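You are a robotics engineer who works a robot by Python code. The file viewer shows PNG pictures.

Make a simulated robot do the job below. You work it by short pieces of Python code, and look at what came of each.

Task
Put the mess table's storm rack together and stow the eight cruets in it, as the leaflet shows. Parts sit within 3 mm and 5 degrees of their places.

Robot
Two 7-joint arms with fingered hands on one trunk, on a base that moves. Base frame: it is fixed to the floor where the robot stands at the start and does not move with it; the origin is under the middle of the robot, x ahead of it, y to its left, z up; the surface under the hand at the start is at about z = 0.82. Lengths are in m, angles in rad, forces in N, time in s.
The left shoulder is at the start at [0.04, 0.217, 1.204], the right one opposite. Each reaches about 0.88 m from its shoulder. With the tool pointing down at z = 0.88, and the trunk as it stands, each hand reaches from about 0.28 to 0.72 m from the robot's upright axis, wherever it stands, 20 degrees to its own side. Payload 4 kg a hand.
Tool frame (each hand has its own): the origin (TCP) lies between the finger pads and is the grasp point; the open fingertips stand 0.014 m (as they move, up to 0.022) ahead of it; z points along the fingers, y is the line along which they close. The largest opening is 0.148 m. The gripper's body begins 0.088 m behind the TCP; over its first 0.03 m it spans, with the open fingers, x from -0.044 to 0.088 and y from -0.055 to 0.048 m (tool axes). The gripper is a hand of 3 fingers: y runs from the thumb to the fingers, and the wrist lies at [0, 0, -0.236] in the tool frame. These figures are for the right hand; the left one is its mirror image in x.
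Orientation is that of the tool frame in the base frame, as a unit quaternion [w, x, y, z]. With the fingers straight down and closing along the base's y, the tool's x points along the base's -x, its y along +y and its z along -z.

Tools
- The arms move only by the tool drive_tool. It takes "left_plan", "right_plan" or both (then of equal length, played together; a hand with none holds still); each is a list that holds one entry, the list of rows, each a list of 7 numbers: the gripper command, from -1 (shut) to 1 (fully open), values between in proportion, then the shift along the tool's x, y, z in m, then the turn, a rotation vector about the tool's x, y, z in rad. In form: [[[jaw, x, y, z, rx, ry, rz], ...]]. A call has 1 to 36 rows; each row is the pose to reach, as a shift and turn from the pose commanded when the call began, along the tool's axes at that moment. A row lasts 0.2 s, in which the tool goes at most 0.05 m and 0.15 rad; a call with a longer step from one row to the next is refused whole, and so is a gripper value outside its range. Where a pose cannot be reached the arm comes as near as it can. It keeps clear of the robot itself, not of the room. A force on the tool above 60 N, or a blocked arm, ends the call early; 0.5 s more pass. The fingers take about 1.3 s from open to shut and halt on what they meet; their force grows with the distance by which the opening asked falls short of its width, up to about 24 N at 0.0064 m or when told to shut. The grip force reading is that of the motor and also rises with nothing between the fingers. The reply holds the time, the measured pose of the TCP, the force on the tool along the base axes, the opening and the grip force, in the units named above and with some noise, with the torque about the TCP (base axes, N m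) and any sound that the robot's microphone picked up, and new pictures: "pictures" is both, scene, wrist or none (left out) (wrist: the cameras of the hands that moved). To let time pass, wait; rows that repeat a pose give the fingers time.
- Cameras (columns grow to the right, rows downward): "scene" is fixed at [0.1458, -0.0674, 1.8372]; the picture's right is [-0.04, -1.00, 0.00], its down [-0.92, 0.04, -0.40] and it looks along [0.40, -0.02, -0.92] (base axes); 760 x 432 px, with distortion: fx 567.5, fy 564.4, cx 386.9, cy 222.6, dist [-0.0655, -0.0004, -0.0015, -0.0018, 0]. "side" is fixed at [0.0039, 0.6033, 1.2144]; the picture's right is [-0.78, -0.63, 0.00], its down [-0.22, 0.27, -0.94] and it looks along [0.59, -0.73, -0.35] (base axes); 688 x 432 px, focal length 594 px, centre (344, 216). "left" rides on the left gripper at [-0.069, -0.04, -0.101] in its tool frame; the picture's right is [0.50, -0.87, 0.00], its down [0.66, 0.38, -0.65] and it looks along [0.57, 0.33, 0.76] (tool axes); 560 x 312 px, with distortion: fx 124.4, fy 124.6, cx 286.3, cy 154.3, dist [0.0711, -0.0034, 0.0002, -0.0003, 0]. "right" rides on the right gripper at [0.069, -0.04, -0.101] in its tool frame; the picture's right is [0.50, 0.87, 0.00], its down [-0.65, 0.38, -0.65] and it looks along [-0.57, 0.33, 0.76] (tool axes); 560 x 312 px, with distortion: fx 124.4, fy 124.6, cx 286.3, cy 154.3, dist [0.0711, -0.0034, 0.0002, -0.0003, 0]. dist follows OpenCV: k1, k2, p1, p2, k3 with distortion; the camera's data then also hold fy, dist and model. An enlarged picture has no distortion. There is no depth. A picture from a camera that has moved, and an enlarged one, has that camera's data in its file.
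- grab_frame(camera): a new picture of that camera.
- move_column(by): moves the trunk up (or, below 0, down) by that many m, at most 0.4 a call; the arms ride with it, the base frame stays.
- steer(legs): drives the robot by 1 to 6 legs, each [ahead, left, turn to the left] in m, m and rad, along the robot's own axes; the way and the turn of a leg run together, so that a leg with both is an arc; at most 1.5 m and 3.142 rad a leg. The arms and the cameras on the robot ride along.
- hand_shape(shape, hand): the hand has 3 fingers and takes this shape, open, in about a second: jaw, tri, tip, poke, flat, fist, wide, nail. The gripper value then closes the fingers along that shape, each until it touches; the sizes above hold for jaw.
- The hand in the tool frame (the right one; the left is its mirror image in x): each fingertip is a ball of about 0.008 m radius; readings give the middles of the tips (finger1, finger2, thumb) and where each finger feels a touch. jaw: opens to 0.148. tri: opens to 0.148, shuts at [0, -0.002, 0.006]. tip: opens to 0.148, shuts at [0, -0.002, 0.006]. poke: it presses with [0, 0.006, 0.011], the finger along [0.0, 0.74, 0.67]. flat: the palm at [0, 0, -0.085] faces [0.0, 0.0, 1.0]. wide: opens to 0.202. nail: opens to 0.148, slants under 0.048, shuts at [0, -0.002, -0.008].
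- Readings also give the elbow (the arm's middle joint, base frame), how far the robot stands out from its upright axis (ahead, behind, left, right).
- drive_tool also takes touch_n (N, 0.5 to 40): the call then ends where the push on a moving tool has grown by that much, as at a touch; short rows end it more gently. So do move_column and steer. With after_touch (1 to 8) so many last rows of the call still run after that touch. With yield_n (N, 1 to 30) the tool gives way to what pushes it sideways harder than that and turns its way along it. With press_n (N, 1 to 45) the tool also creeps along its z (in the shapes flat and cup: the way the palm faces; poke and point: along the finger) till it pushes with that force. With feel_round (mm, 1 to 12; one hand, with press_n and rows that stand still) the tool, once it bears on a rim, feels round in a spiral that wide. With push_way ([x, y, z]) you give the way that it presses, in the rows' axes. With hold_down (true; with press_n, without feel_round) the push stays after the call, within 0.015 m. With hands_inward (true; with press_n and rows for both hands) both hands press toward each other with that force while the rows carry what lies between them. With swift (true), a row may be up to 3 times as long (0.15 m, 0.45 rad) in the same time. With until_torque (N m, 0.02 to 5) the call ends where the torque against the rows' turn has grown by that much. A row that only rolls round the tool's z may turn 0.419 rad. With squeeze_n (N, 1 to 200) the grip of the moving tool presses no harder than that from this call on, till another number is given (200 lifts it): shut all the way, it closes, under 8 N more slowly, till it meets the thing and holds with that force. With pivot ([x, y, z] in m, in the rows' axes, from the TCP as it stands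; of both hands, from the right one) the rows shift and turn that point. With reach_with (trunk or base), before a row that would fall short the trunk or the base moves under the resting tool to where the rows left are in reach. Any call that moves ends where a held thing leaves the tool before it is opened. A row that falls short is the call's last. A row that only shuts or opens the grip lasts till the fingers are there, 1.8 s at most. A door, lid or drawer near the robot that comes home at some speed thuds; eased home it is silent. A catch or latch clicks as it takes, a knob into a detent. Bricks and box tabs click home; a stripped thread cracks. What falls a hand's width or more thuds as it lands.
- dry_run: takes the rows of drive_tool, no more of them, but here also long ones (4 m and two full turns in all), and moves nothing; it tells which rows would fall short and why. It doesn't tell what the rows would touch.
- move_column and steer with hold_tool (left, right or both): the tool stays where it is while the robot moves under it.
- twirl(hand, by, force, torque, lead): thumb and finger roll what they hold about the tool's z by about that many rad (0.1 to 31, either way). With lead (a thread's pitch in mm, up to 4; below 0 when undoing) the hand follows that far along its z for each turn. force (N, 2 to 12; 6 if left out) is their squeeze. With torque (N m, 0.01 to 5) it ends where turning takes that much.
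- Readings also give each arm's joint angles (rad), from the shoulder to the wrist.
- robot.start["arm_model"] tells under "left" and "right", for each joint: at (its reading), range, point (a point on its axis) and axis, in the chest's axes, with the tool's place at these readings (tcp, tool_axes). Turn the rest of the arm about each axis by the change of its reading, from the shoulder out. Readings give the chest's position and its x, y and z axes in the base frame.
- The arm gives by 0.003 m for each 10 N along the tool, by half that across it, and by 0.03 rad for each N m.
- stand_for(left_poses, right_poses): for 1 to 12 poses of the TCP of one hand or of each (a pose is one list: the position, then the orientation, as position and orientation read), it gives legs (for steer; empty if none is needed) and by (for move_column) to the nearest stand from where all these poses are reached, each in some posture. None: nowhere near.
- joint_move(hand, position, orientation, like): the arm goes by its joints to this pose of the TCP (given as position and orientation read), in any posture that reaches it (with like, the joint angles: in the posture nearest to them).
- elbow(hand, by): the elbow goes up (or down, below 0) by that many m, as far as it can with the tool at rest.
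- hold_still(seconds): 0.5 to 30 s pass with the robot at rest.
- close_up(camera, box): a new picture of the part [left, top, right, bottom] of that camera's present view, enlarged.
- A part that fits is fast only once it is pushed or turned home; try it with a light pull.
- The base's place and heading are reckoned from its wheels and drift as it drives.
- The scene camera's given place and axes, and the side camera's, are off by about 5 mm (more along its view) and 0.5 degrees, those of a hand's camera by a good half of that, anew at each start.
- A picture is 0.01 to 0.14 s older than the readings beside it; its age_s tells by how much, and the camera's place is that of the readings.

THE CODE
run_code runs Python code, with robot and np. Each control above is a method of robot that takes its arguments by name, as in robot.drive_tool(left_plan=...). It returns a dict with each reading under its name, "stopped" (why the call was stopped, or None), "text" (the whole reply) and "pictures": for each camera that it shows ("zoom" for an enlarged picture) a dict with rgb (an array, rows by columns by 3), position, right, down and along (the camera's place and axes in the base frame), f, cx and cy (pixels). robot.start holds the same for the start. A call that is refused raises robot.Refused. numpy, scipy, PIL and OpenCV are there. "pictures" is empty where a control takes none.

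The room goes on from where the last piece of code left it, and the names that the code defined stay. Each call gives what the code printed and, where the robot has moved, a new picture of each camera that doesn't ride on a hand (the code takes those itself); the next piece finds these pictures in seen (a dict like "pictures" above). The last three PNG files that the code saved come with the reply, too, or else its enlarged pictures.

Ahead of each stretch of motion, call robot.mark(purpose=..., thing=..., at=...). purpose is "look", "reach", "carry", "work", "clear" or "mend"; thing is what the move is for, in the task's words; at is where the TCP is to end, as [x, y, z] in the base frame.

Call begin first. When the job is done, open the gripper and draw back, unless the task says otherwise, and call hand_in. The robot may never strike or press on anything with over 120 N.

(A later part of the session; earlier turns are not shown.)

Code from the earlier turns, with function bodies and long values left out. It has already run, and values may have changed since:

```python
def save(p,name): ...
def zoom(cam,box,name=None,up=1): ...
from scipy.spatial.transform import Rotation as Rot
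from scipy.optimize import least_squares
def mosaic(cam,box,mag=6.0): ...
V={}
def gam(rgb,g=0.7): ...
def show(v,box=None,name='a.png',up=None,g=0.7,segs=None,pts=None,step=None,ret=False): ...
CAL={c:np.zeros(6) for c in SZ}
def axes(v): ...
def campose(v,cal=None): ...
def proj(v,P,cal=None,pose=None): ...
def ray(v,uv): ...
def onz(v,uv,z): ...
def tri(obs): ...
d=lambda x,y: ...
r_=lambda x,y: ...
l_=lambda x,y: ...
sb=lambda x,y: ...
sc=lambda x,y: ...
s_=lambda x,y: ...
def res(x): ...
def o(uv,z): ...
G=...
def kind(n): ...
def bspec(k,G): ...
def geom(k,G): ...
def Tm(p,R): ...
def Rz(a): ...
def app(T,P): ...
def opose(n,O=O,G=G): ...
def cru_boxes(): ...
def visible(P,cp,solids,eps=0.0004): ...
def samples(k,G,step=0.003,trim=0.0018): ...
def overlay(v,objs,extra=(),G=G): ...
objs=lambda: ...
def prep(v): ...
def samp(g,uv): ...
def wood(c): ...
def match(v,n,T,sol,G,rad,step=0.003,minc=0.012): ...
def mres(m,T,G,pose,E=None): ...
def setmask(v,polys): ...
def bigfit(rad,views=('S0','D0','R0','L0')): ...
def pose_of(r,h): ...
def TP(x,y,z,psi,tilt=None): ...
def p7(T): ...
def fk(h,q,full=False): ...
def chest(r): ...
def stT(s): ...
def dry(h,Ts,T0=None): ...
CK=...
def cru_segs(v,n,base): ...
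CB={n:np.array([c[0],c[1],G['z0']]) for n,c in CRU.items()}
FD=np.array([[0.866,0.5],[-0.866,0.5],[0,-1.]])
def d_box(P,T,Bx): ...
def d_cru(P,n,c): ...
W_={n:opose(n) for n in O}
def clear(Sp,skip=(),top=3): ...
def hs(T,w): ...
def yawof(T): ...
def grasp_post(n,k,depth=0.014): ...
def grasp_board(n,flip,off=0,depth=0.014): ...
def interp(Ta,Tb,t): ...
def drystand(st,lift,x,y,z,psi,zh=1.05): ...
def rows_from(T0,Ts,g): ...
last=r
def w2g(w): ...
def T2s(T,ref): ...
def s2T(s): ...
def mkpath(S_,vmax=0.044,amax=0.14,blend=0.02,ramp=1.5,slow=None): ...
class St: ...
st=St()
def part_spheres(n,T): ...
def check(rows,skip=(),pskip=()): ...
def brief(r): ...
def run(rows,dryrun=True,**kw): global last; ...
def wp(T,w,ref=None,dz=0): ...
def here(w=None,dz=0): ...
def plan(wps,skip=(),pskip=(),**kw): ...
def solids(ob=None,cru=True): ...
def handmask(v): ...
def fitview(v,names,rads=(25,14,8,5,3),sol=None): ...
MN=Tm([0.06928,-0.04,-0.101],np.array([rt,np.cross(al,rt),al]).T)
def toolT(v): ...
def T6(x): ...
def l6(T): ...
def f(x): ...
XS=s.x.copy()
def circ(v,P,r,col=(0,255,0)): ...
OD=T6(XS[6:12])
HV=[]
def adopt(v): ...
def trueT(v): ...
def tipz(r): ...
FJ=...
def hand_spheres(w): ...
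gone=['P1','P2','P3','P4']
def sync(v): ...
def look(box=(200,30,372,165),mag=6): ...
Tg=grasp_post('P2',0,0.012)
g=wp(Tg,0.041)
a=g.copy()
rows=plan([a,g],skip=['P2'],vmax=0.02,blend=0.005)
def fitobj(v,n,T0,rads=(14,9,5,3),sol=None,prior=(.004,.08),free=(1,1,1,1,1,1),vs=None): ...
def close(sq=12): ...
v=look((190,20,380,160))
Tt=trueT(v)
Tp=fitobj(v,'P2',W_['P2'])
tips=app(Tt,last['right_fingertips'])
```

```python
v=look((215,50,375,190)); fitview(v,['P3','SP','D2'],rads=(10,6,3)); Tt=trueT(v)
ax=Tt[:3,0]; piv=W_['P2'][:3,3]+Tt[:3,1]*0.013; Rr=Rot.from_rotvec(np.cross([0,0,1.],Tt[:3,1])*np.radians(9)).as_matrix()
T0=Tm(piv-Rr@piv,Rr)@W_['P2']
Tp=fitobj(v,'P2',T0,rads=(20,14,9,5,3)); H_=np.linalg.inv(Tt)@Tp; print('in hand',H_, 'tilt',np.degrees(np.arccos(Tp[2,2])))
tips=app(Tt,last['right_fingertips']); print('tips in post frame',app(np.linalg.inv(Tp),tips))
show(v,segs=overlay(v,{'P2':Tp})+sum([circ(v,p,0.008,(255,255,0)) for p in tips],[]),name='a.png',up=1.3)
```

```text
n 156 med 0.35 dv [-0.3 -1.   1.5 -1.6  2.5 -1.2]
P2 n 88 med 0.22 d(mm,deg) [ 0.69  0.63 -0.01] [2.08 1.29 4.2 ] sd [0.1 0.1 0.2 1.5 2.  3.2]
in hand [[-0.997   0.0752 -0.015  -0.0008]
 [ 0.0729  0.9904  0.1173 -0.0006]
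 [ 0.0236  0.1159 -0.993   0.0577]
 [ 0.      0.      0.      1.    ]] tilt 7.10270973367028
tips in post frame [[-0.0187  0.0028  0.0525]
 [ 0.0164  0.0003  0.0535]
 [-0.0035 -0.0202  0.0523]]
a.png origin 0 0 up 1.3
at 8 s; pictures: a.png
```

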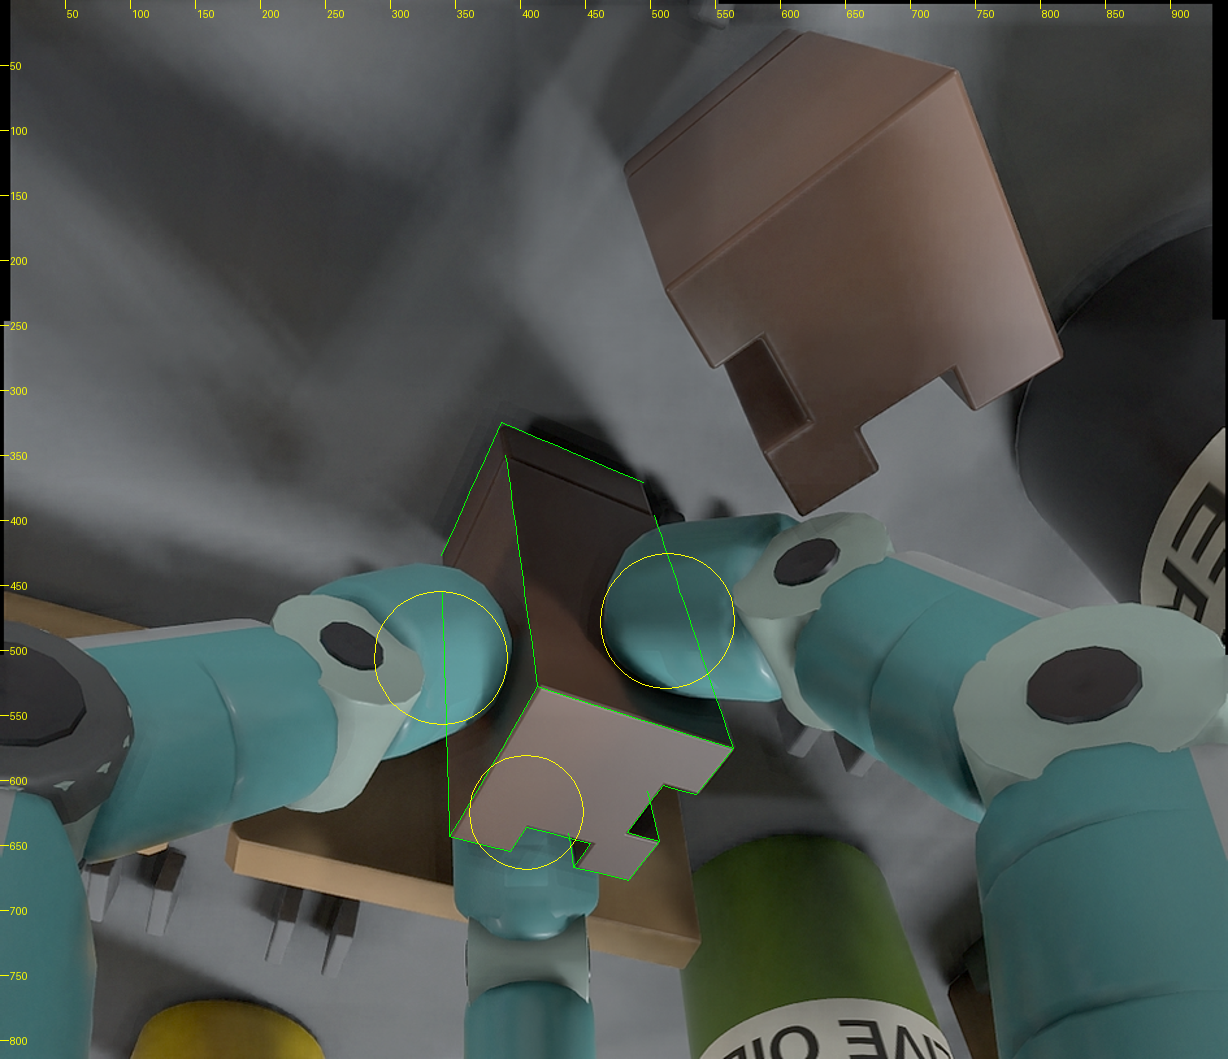

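```python
def slot(n,key):
    a,b=0.068,0.136; TB=W_['B']
    if kind(n)=='post':
        i,j,yaw={'NR':(-1,-1,0),'FR':(1,-1,90),'FL':(1,1,180),'NL':(-1,1,270)}[key]
        return TB@Tm([i*a,j*b,-G['SD']],Rz(np.radians(yaw)))
    x,y,yaw=key; return TB@Tm([x,y,0],Rz(np.radians(yaw)))
sync(v); st.held=('P2',H_); W_.pop('P2')
Tgoal=slot('P2','FL'); Tt_=Tgoal@np.linalg.inv(H_)
e=wp(Tt_,0,ref=191,dz=0.022); u=here(dz=0.11); u[3]+=5; m=e.copy(); m[2]=u[2]; m[3]-=8
rows=plan([u,m,e],blend=0.02)
print(e)
robot.mark(purpose='carry',thing='corner post',at=Tt_[:3,3].tolist())
r=run(rows); print(r['right_fingertips'],r['right_joint angles'])
```

```text
17 rows; clearance hand/part [('P3', 3.9), ('SP', 14.2), ('black', 27.6)] [('B', 12.0), ('white', 22.2), ('P3', 24.9)]
[  0.4584  -0.2033   0.9143 186.788   -0.1186   0.001    0.    ]
t 13.2 pos [ 0.4618 -0.2079  0.9112] psi 186.77 err mm [ 3.4 -4.6 -3.1] F [-0.2, -0.3, -0.1] M [-0.01, -0.01, 0.02] w 0.0244 gf 12.1 | stop: None
    right_touch: [[0.0115, 0.0083, 0.0054], [-0.0143, 0.0067, 0.0055], [-0.0006, -0.0066, 0.0034]] / right joints allow a turn about the tool's z of: [4.363, -1.745]
[[0.0172, 0.0084, 0.0051], [-0.0166, 0.0081, 0.005], [-0.0005, -0.0124, 0.0029]] [1.751, 1.407, -1.967, 2.026, -2.25, 1.745, -1.319]
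at 13 s; pictures: scene, side
```

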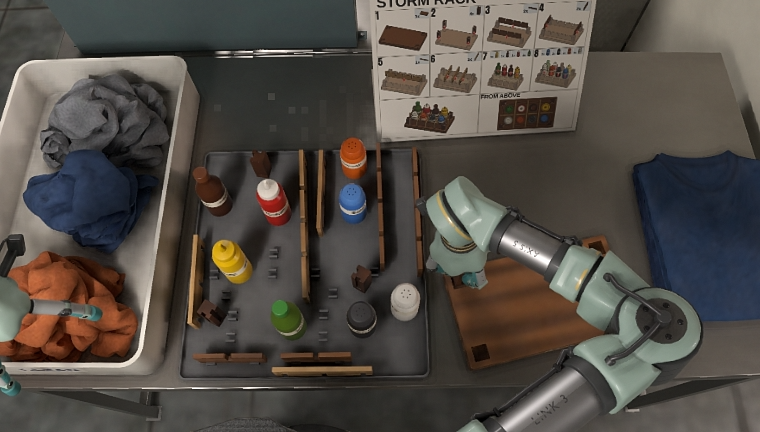

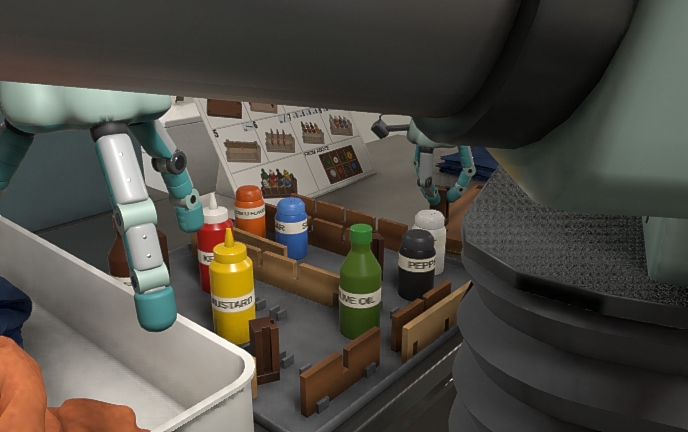

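```python
v=look((150,10,420,190)); Th=toolT(v)@H_
fitview(v,['B','LR1','LR2'],rads=(20,12,6,3),sol=solids({**W_,'P2':Th})); Tt=trueT(v)
Tp=fitobj(v,'P2',Tt@H_,rads=(25,16,9,5,3)); H2=np.linalg.inv(Tt)@Tp; print('post vs goal',l6(np.linalg.inv(Tgoal)@Tp)*1000)
tips=app(Tt,last['right_fingertips']); print('tips in post frame',app(np.linalg.inv(Tp),tips))
show(v,segs=overlay(v,{**W_,'P2':Tp}),name='a.png',up=1.0)
```

```text
n 176 med 0.25 dv [-1.   0.4 -0.   1.8 -0.3 -0.3]
P2 n 102 med 0.31 d(mm,deg) [ 0.06  0.97 -0.19] [ 0.16 -0.96  0.18] sd [0.2 0.1 0.2 1.5 2.5 3.5]
post vs goal [ -0.4563   2.1662  19.665   -3.9242 -18.2342   4.0658]
tips in post frame [[-0.0182  0.0033  0.0535]
 [ 0.0155  0.0004  0.0535]
 [-0.0022 -0.0189  0.0533]]
a.png origin 0 0 up 1.0
at 13 s; pictures: a.png
```

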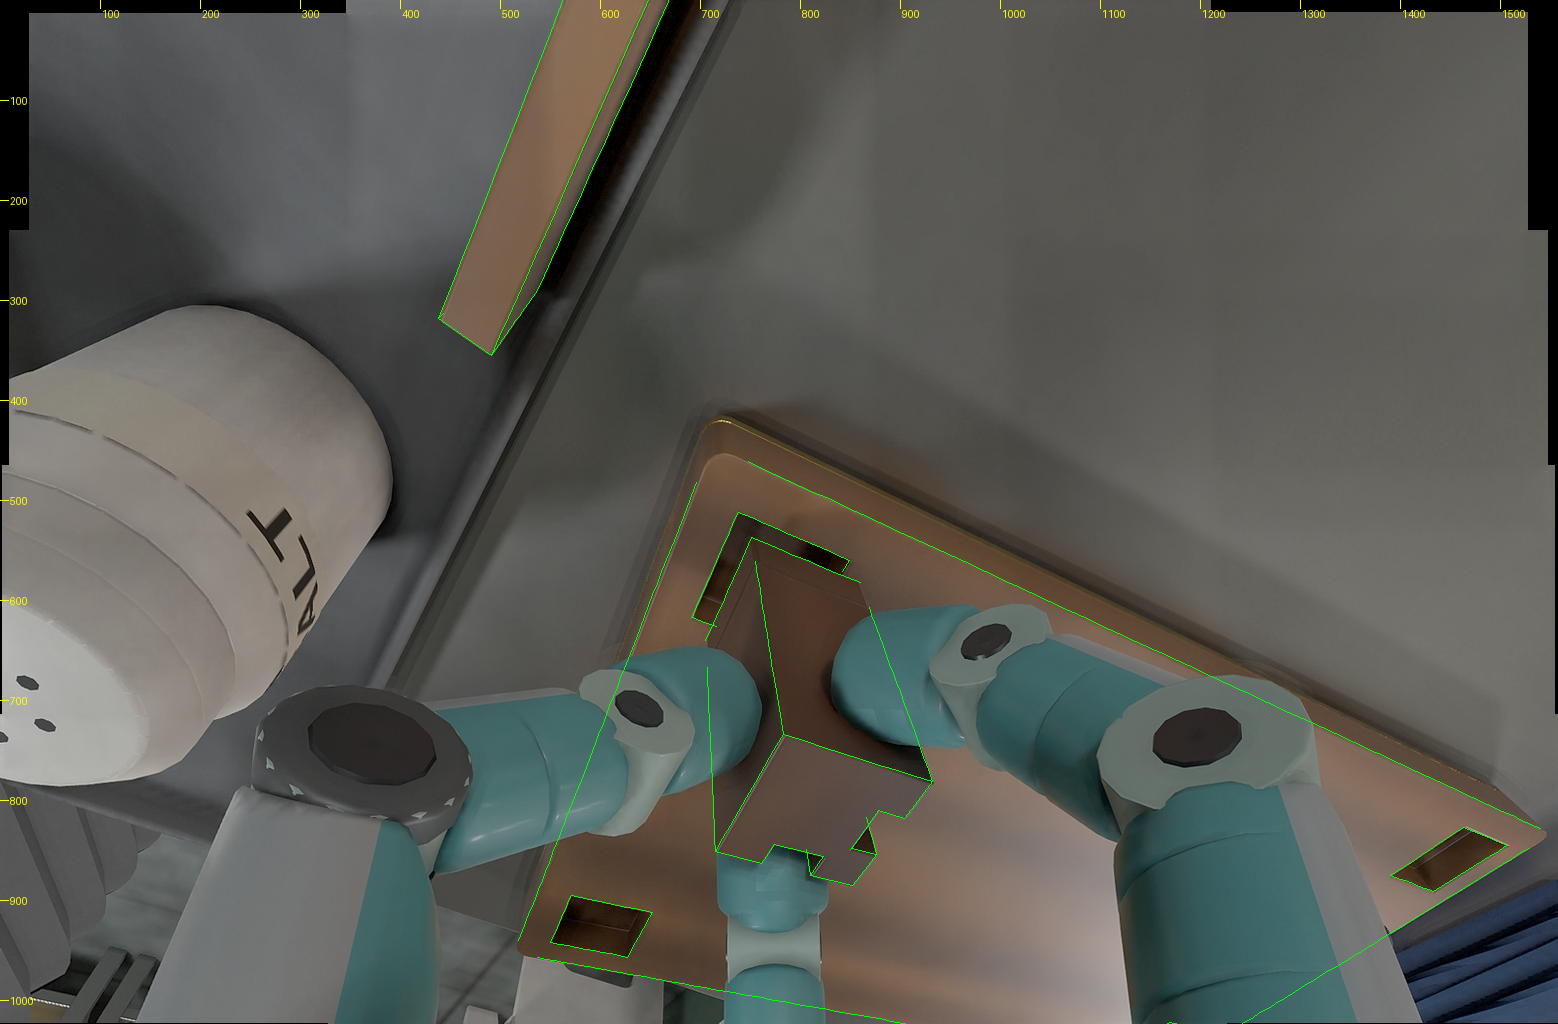

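```python
HV.append((v['raw'],Tm(*campose(v))))
def moveto_part(Tt,H,Tgoal,dz,n=2,**kw):
    st.cmd=T2s(Tt,st.cmd[3]); e=wp(Tgoal@np.linalg.inv(H),st.w,dz=dz); a=here()
    rows=[a+(e-a)*(i+1)/n for i in range(n)]; return run(rows,**kw)
H_=H2; st.held=('P2',H_)
r=moveto_part(Tt,H_,Tgoal,0.0125)
def measure(n,Tgoal,refs,box=(170,30,420,185),rads=(10,6,3),ret=False):
    v=look(box); H=st.held[1]
    fitview(v,refs,rads=(12,6,3),sol=solids({**W_,n:toolT(v)@H})); Tt=trueT(v)
    Tp=fitobj(v,n,Tt@H,rads=rads,sol=solids()); st.held=(n,np.linalg.inv(Tt)@Tp); d=l6(np.linalg.inv(Tgoal)@Tp)
    print('part vs goal mm',np.round(d[:3]*1000,2),'deg',np.round(np.degrees(d[3:]),2)); return v,Tt,Tp
v,Tt,Tp=measure('P2',Tgoal,['B','LR1'])
show(v,box=[400,250,900,800],segs=overlay(v,{**W_,'P2':Tp}),name='a.png',up=1.5)
```

```text
t 14.5 pos [ 0.4589 -0.205   0.905 ] psi 186.66 err mm [ 1.1 -2.5 -0. ] F [0.3, 0.2, -0.5] M [0.01, 0.02, 0.0] w 0.0247 gf 12.3 | stop: None
    right_touch: [[0.0119, 0.0082, 0.0052], [-0.0139, 0.0069, 0.0046], [-0.0006, -0.0064, 0.0024]] / right joints allow a turn about the tool's z of: [4.363, -1.745]
n 162 med 0.28 dv [-1.1  0.4  0.5 -0.2 -0.5  0.1]
P2 n 97 med 0.27 d(mm,deg) [-0.01 -0.04  0.13] [-0.2   0.11 -0.18] sd [0.1 0.1 0.2 1.5 2.2 3.6]
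part vs goal mm [ 0.81 -0.76 12.3 ] deg [-0.21 -0.07  0.08]
a.png origin 400 250 up 1.5
at 15 s; pictures: scene, side, a.png
```

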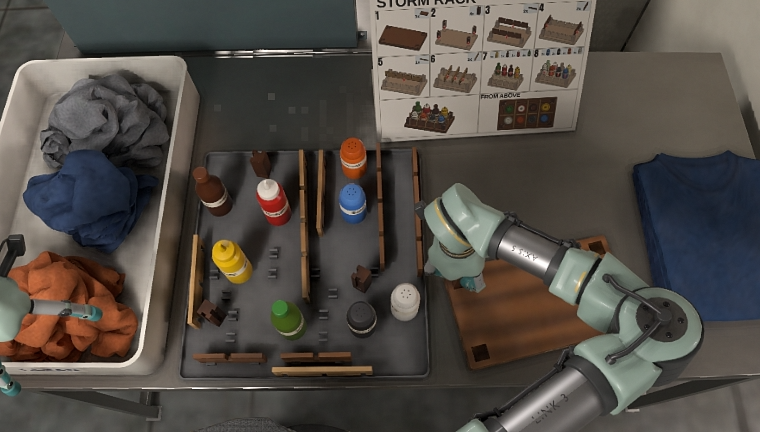

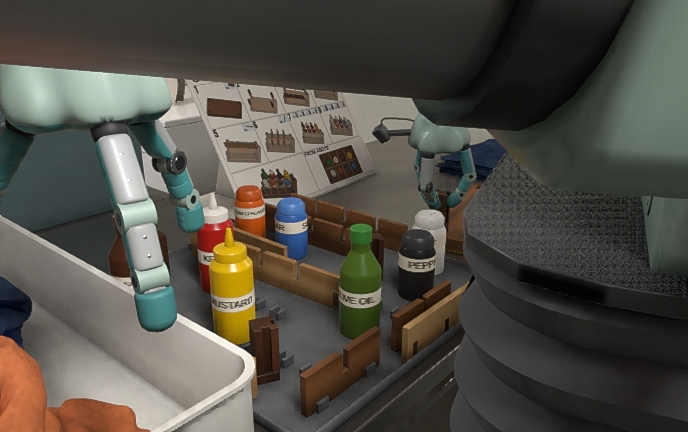

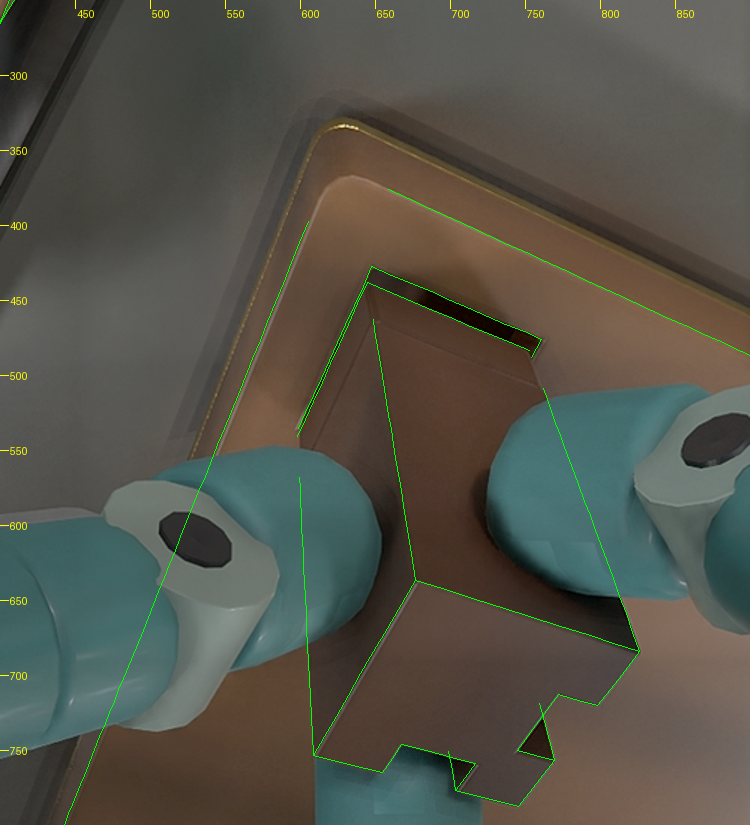

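```python
def insert(Tt,Tgoal,dz0,dzend=-0.002,step=0.004,touch=3.0,**kw):
    st.cmd=T2s(Tt,st.cmd[3]); Te=Tgoal@np.linalg.inv(st.held[1]); n=int(np.ceil((dz0-dzend)/step))
    rows=[wp(Te,st.w,dz=z) for z in np.linspace(dz0,dzend,n+1)]
    return run(rows,touch_n=touch,**kw)
r=insert(Tt,Tgoal,0.0118)
v,Tt,Tp=measure('P2',Tgoal,['B','LR1'],rads=(14,8,5,3))
show(v,box=[400,250,900,800],segs=overlay(v,{**W_,'P2':Tp}),name='a.png',up=1.5)
```

```text
t 16.0 pos [ 0.4598 -0.2046  0.8906] psi 186.66 err mm [ 2.  -2.1  0.2] F [0.0, -0.3, -0.2] M [0.0, 0.01, -0.01] w 0.0244 gf 12.0 | stop: None
    right_touch: [[0.0122, 0.008, 0.0046], [-0.0142, 0.0082, 0.0046], [0.0011, -0.0074, 0.0042]] / right joints allow a turn about the tool's z of: [4.189, -1.745]
n 135 med 0.20 dv [-0.7  0.2 -0.3  1.  -1.2  0.8]
P2 n 78 med 0.13 d(mm,deg) [ 0.45  0.41 -0.13] [ 0.65 -0.58  0.31] sd [0.4 0.3 0.3 4.4 5.8 3.6]
part vs goal mm [ 1.23  0.02 -1.51] deg [ 0.41 -0.6   0.35]
a.png origin 400 250 up 1.5
at 16 s; pictures: scene, side, a.png
```

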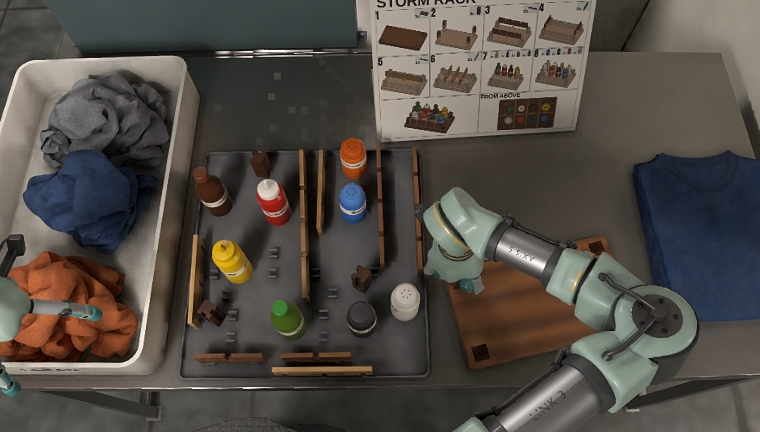

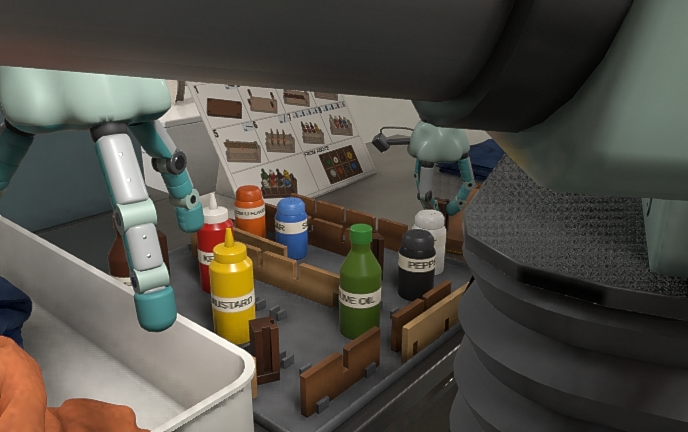

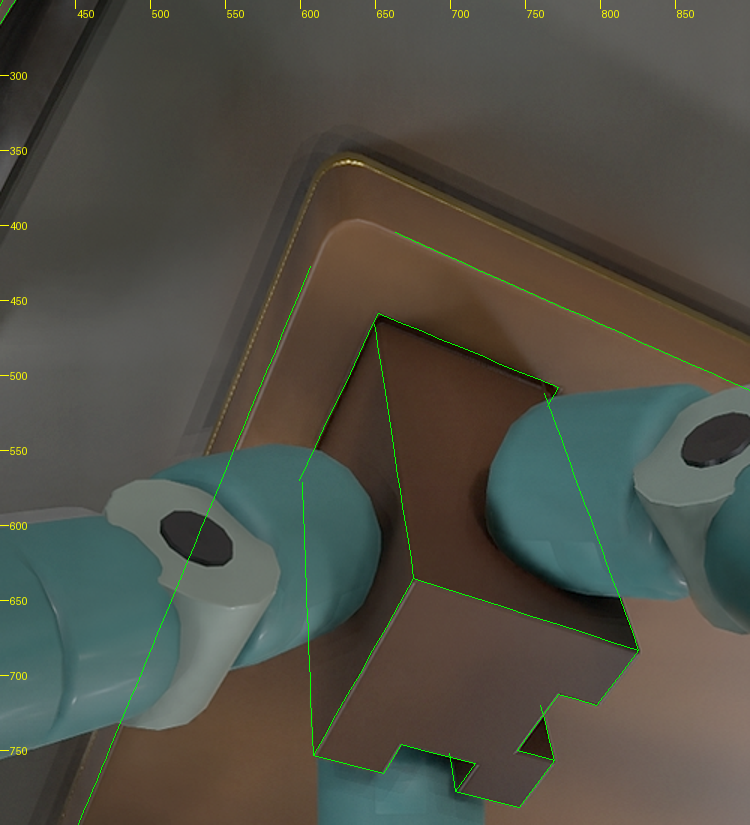

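```python
def down(d,step=0.002,touch=2.5,**kw):
    n=int(np.ceil(d/step)); return run([here(dz=-d*(i+1)/n) for i in range(n)],touch_n=touch,dryrun=False,**kw)
r=down(0.005)
v,Tt,Tp=measure('P2',Tgoal,['B','LR1'],rads=(8,5,3))
show(v,box=[520,330,880,620],name='a.png',up=3.0,g=0.55)
```

```text
STOPPED
t 17.0 pos [ 0.4602 -0.2047  0.8906] psi 186.66 err mm [0. 0. 0.] F [0.7, -0.6, -0.9] M [-0.01, 0.02, -0.01] w 0.0243 gf 12.0 | stop: stopped in row 3 (right hand): the force on the tool changed by as much as was asked; the commanded pose now lies on the row's line, as far along as the tool got
    right_touch: [[0.0121, 0.0073, 0.0043], [-0.0138, 0.0074, 0.0045], [0.002, -0.0074, 0.0038]] / right joints allow a turn about the tool's z of: [4.189, -1.745] / stopped in row 3 (right hand): the force on the tool changed by as much as was asked; the commanded pose now lies on the row's line, as far along as the tool got
n 137 med 0.21 dv [-0.7  0.1 -0.3  1.2 -1.4  0.6]
P2 n 79 med 0.15 d(mm,deg) [0.09 0.04 0.02] [-0.03 -0.2  -0.07] sd [0.4 0.3 0.3 4.9 6.1 3.8]
part vs goal mm [ 1.02  0.18 -1.46] deg [ 0.36 -0.77  0.25]
a.png origin 520 330 up 3.0
at 17 s; pictures: scene, side, a.png
```

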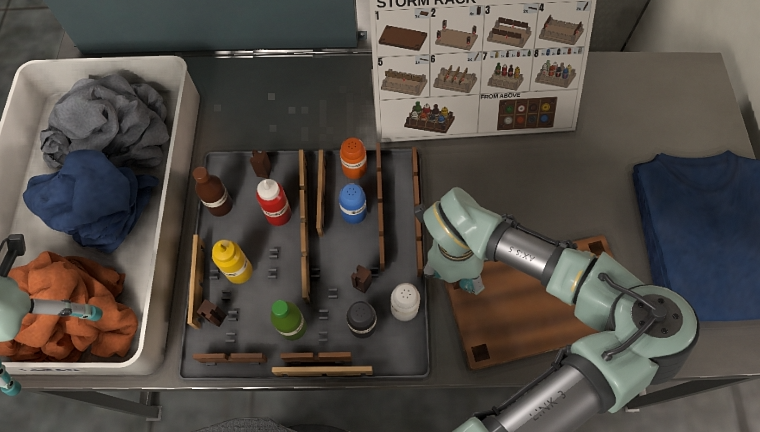

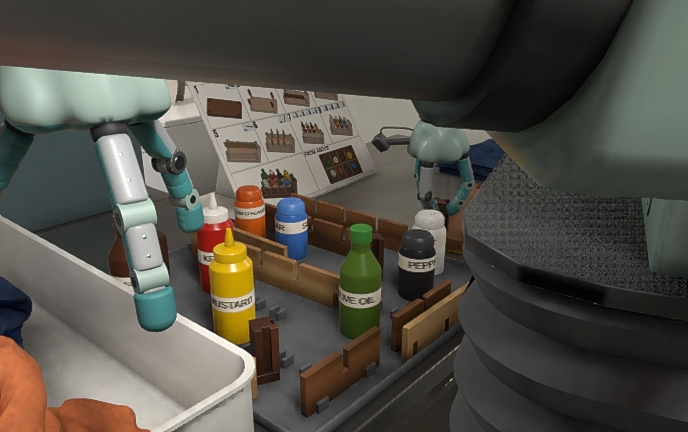

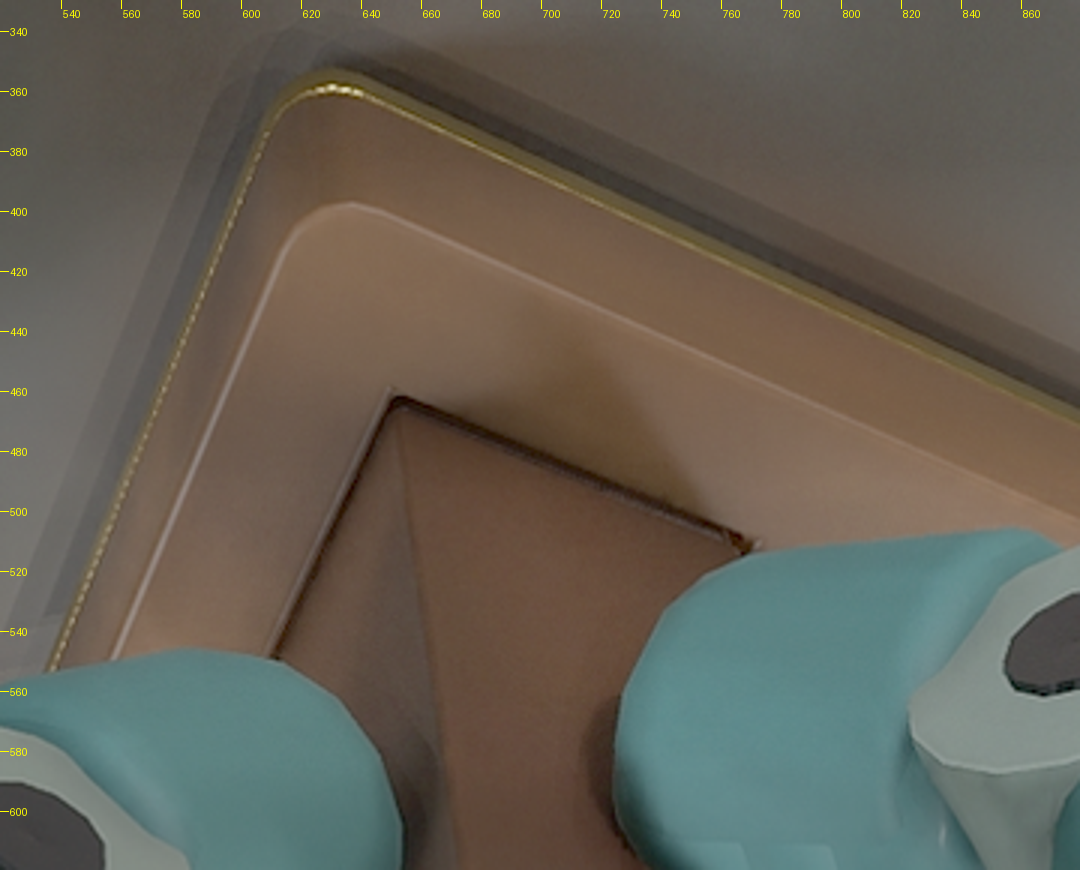

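```python
VB=[v]
G['SD']=0.0117;G['PF']=0.012
def grasp_post(n,k,depth=0.012,yo=0.0045):
    T=W_[n]; Tg=TP(T[0,3],T[1,3],G['z0']+G['PH']-depth+0.005,yawof(T)+90*k); Tg[:3,3]-=Tg[:3,1]*yo; return Tg
def release(n,Tt,Tp):
    st.cmd=T2s(Tt,st.cmd[3]); st.held=None
    if n in CK: CB[n]=Tp[:3,3].copy()
    else: W_[n]=Tp
release('P2',Tt,slot('P2','FL'))
for n,k in(('P1',1),('P3',2),('P4',2),('P4',1)):
    for yo in(0.0045,0): print(n,k,yo,clear(hs(grasp_post(n,k,yo=yo),0.040),[n]))
```

```text
P1 1 0.0045 [('D3', 3.8), ('E1', 30.6), ('basket', 30.9)]
P1 1 0 [('D3', 5.7), ('basket', 30.9), ('E1', 34.4)]
P3 2 0.0045 [('black', 10.0), ('white', 16.1), ('LR2', 20.8)]
P3 2 0 [('black', 10.9), ('LR2', 16.7), ('white', 18.1)]
P4 2 0.0045 [('red', 14.5), ('SP', 46.7), ('brown', 47.1)]
P4 2 0 [('red', 12.1), ('SP', 42.3), ('brown', 49.8)]
P4 1 0.0045 [('red', 29.7), ('brown', 33.3), ('SP', 39.2)]
P4 1 0 [('red', 25.2), ('brown', 29.2), ('SP', 40.2)]
at 17 s; pictures: none, as the robot has not moved
```

```python
def letgo(w,thing,at=None):
    robot.mark(purpose='clear',thing=thing,at=[float(x) for x in here(dz=0.03)[:3]])
    return run([here(w=w)],dryrun=False)
letgo(0.040,'corner post')
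Tg=grasp_post('P1',1); h=wp(Tg,0.040,ref=241,dz=0.04); m=h.copy(); m[2]=1.005; m[3]-=5
u=here(dz=0.035); u2=here(); u2[2]=1.005; u2[4:6]=0; u2[1]+=0.04; u2[3]+=10
rows=plan([u,u2,m,h],blend=0.02)
robot.mark(purpose='reach',thing='corner post',at=Tg[:3,3].tolist())
r=run(rows)
def locate(n,refs,Tg,box=(170,20,400,170),refit=True):
    v=look(box); fitview(v,refs+[n],rads=(14,8,4,3)); Tt=trueT(v); HV.append((v['raw'],Tm(*campose(v))))
    d=l6(np.linalg.inv(Tg)@Tt); print('tool vs grasp mm',np.round(d[:3]*1000,1),'deg',np.round(np.degrees(d[3:]),2)); st.cmd=T2s(Tt,st.cmd[3]); return v,Tt
v,Tt=locate('P1',['D3','E1','SP','E2'],Tg)
show(v,segs=overlay(v,W_,cru_boxes()),name='a.png',up=0.8)
```

```text
t 18.1 pos [ 0.4583 -0.2055  0.8907] psi 186.66 err mm [ 0.6 -3.3 -0.3] F [-0.5, 0.1, 0.1] M [0.01, -0.02, 0.01] w 0.0402 gf 0.0 | stop: None
    right_mean force: [-0.01, 0.1, 0.27] / right joints allow a turn about the tool's z of: [4.189, -1.745]
15 rows; clearance hand/part [('P2', 2.6), ('P1', 19.2), ('white', 23.3)] []
t 22.5 pos [0.409  0.2335 0.9189] psi 240.26 err mm [ 2.9 -3.1 -3. ] F [0.2, -0.3, -0.3] M [0.01, 0.03, 0.03] w 0.0389 gf 0.0 | stop: None
    right joints allow a turn about the tool's z of: [4.712, -1.745]
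n 385 med 0.23 dv [-0.5  0.9  0.5  0.9 -1.9  0.9]
tool vs grasp mm [  0.1   1.4 -37.5] deg [-0.46  0.23  0.29]
a.png origin 0 0 up 0.8
at 23 s; pictures: scene, side, a.png
```

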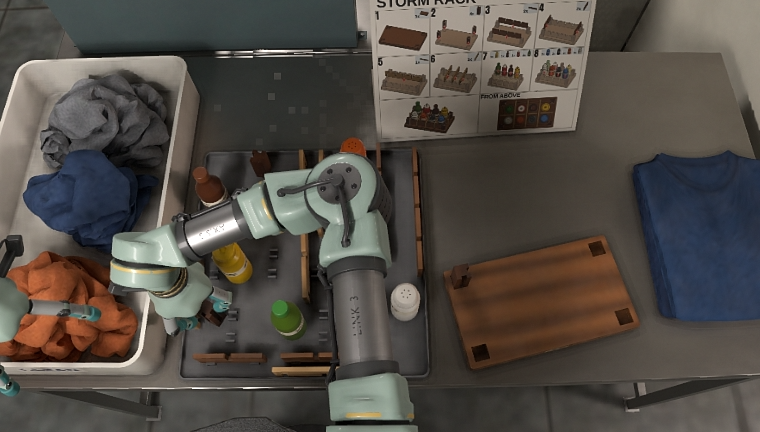

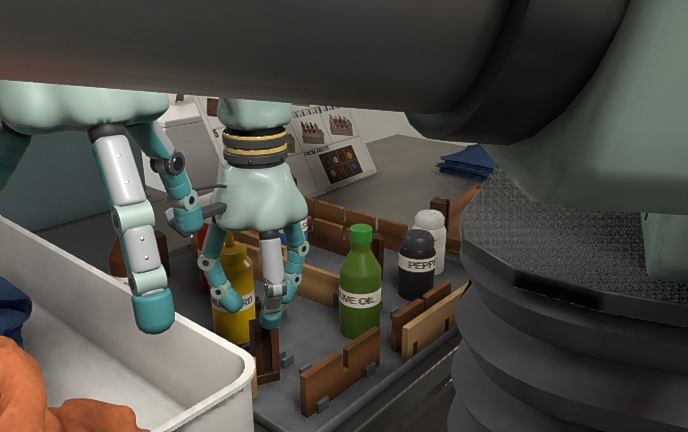

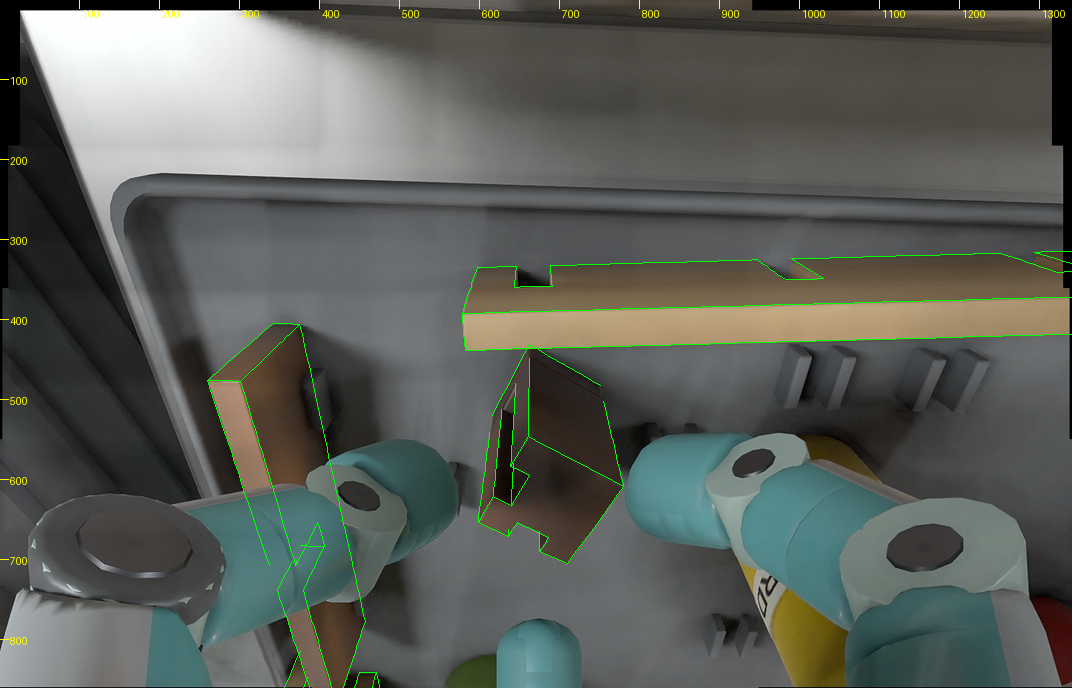

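```python
def handeye(apply=True):
    global OD
    def f(x):
        Mt=MN@T6(x[:6]); D=T6(x[6:12]); r=[l6(np.linalg.inv(D@raw@np.linalg.inv(MN))@cp@np.linalg.inv(Mt))/np.r_[[.0005]*3,[.0015]*3] for raw,cp in HV]
        return np.concatenate(r+[(x[:6]-XS[:6])/[.0003,.002,.002,.0012,.002,.002],x[6:]/[.01,.01,.004,.002,.002,.01]])
    s=least_squares(f,XS[:12],loss='soft_l1',x_scale=0.001); print('mount',s.x[:6]*1000,'odo',s.x[6:]*1000); print(np.round(f(s.x)[:6*len(HV)].reshape(-1,6)*[.5,.5,.5,1.5,1.5,1.5],1))
    if apply: CAL['right']=s.x[:6].copy(); OD=T6(s.x[6:])
cp=Tm(*campose(v)); handeye()
Tt=cp@np.linalg.inv(MN@T6(CAL['right'])); st.cmd=T2s(Tt,st.cmd[3]); print(l6(np.linalg.inv(Tg)@Tt)*1000)
def descend(Tg,n,w=None,vmax=0.02):
    g=wp(Tg,st.w if w is None else w); a=g.copy(); a[2]=st.cmd[2]*0.65+g[2]*0.35
    return run(plan([a,g],skip=[n],vmax=vmax,blend=0.003))
r=descend(Tg,'P1')
r=close(12)
v=look((190,30,390,190)); fitview(v,['D3','E1'],rads=(10,6,3)); Tt=trueT(v)
Tp=fitobj(v,'P1',W_['P1'],rads=(25,16,9,5,3)); H_=np.linalg.inv(Tt)@Tp; print('in hand',H_[:3], 'tilt',np.degrees(np.arccos(Tp[2,2])))
print('tips in post frame',app(np.linalg.inv(H_),last['right_fingertips']))
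show(v,segs=overlay(v,{**W_,'P1':Tp}),name='a.png',up=0.9)
```

```text
mount [0.3215 1.642  8.4498 3.5109 0.1709 1.7517] odo [-1.355   3.3781  0.0463  0.2807  0.0427  0.7268]
[[-0.4 -0.2  0.6  0.8 -0.3 -0.8]
 [-0.3 -0.2 -0.1 -0.1  0.   0.3]
 [ 1.1  0.1 -1.1 -0.9  0.7  0.4]
 [-0.4 -0.1  0.2  1.3 -0.1 -0. ]
 [ 0.2 -0.2 -0.1 -1.4  0.7 -1.2]]
[ -0.1483   1.6688 -37.4858  -7.9969   3.3744   6.3318]
4 rows; clearance hand/part [('D3', 3.8), ('E1', 30.6), ('basket', 30.9)] []
t 23.7 pos [0.4089 0.2349 0.8819] psi 240.77 err mm [ 2.8 -1.7  0. ] F [-0.9, -0.7, 0.1] M [-0.01, -0.02, 0.02] w 0.0389 gf 0.0 | stop: None
    right joints allow a turn about the tool's z of: [4.712, -1.92]
t 25.3 pos [0.4091 0.2349 0.8807] psi 240.77 err mm [ 3.  -1.7 -1.2] F [0.6, -0.3, -0.2] M [0.04, 0.02, 0.01] w 0.0197 gf 12.1 | stop: None
    right_mean force: [0.01, 0.04, 0.16] / right_touch: [[0.0132, 0.0083, 0.0046], [-0.0128, 0.0059, 0.0045], [-0.0001, -0.0061, 0.0042]] / right joints allow a turn about the tool's z of: [4.712, -1.92]
[[0.0175, 0.0083, 0.0058], [-0.0167, 0.0072, 0.0058], [-0.0002, -0.0095, 0.0044]]
n 181 med 0.38 dv [-0.6 -0.8 -0.5  0.9 -1.1 -0.7]
P1 n 106 med 0.16 d(mm,deg) [-1.34 -0.74  1.32] [ 1.23 -4.07  0.47] sd [0.1 0.1 0.2 1.6 1.6 2.5]
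in hand [[-0.0044 -0.9998  0.0193 -0.0008]
 [-0.9976  0.0057  0.0692  0.0035]
 [-0.0693 -0.019  -0.9974  0.0566]] tilt 4.251799724191734
tips in post frame [[-0.0014 -0.0173  0.0514]
 [-0.0001  0.0169  0.0507]
 [ 0.0165  0.0003  0.0512]]
a.png origin 0 0 up 0.9
at 25 s; pictures: scene, side, a.png
```

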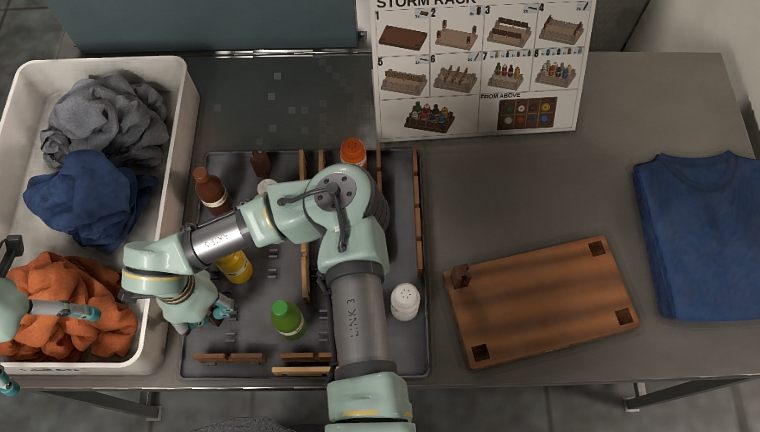

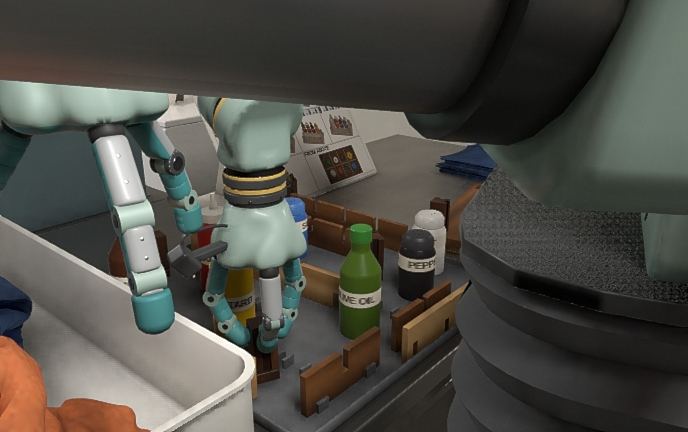

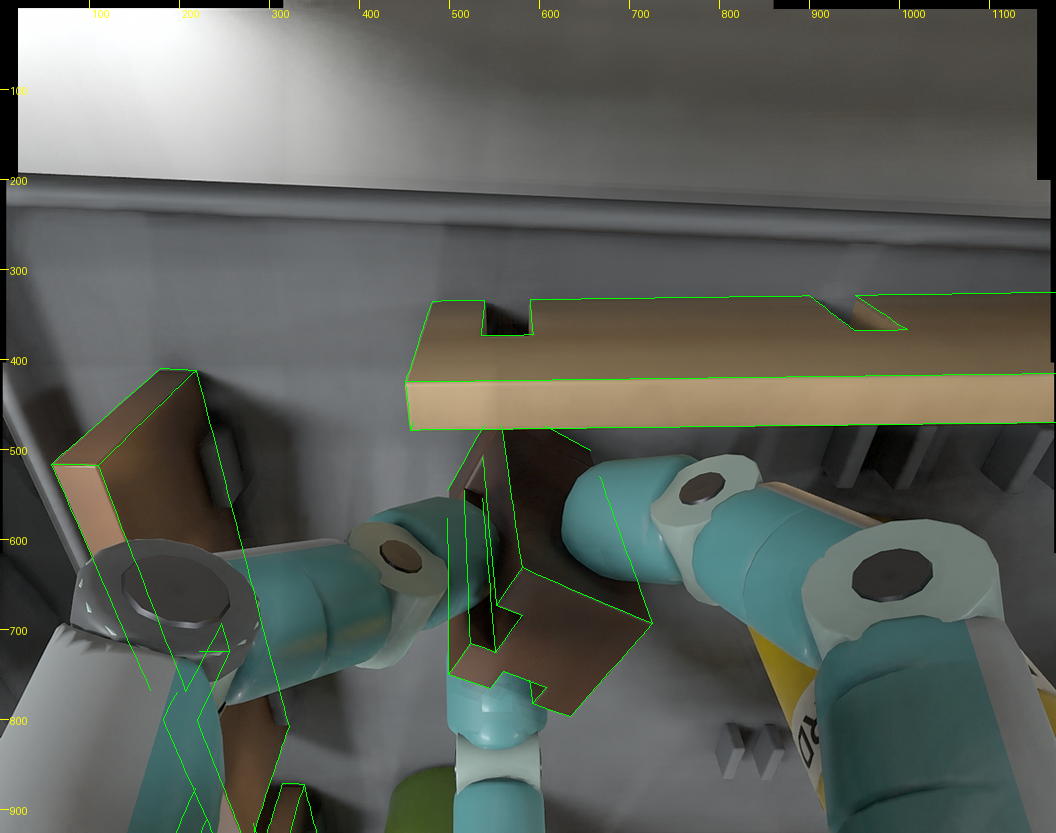

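```python
def take(n,Tt,H):
    st.cmd=T2s(Tt,st.cmd[3]); st.held=(n,H)
    (CB if n in CK else W_).pop(n)
def carry(Tgoal,ref,zc,dz,thing,via=(),lift=0.05,pskip=(),go=True,blend=0.025):
    Te=Tgoal@np.linalg.inv(st.held[1]); e=wp(Te,0,ref=ref,dz=dz); u=here(dz=lift); u2=here(); u2[2]=zc; m=e.copy(); m[2]=max(e[2]+0.04,zc-0.03); m2=e.copy(); m2[2]+=0.02
    pts=[u2]+[np.array(x,float) for x in via]+[m]
    # spread the turn over the level part of the way
    P=np.array(pts); L=np.r_[0,np.cumsum(np.linalg.norm(np.diff(P[:,:2],axis=0),axis=1))]; P[:,3:6]=u2[3:6]+(e[3:6]-u2[3:6])*(L/L[-1])[:,None]; P[:,6]=0
    rows=plan(([u] if u[2]<zc-0.01 else [])+list(P)+[m2,e],blend=blend,pskip=pskip,slow=(0.02,0.012))
    if go:
        robot.mark(purpose='carry',thing=thing,at=Te[:3,3].tolist()); return run(rows)
    return rows
take('P1',Tt,H_); Tgoal=slot('P1','FR')
r=carry(Tgoal,191,1.04,0.019,'corner post',via=[[0.46,-0.1,1.04,0,0,0,0]])
print(r['right_joint angles'])
v,Tt,Tp=measure('P1',Tgoal,['B','P2'],box=(150,30,420,185),rads=(20,12,6,3))
show(v,segs=overlay(v,{**W_,'P1':Tp}),name='a.png',up=0.9)
```

```text
24 rows; clearance hand/part [('D3', 12.1), ('basket', 40.0), ('E1', 42.3)] [('B', 7.3), ('D3', 12.7), ('green', 26.6)]
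t 31.6 pos [ 0.5079 -0.4719  0.9074] psi 190.79 err mm [-0.1 -2.5 -1.1] F [-0.5, 1.1, -1.0] M [0.0, 0.02, -0.01] w 0.0192 gf 8.3 | stop: None
    right_touch: [[0.0119, 0.0091, 0.0054], [-0.0139, 0.009, 0.0049], [0.0032, -0.0052, 0.0042]] / right joints allow a turn about the tool's z of: [5.236, -0.698]
[1.717, 1.513, -1.974, 1.124, -1.97, 1.55, -2.33]
n 77 med 0.11 dv [-0.9 -0.1 -0.3  1.  -0.4 -0.5]
P1 n 103 med 0.19 d(mm,deg) [-1.44 -0.25  0.44] [-2.12  0.96  0.49] sd [0.1 0.1 0.3 1.8 1.4 2.9]
part vs goal mm [-1.42  1.85 19.23] deg [-2.1   0.95  0.51]
a.png origin 0 0 up 0.9
at 32 s; pictures: scene, side, a.png
```

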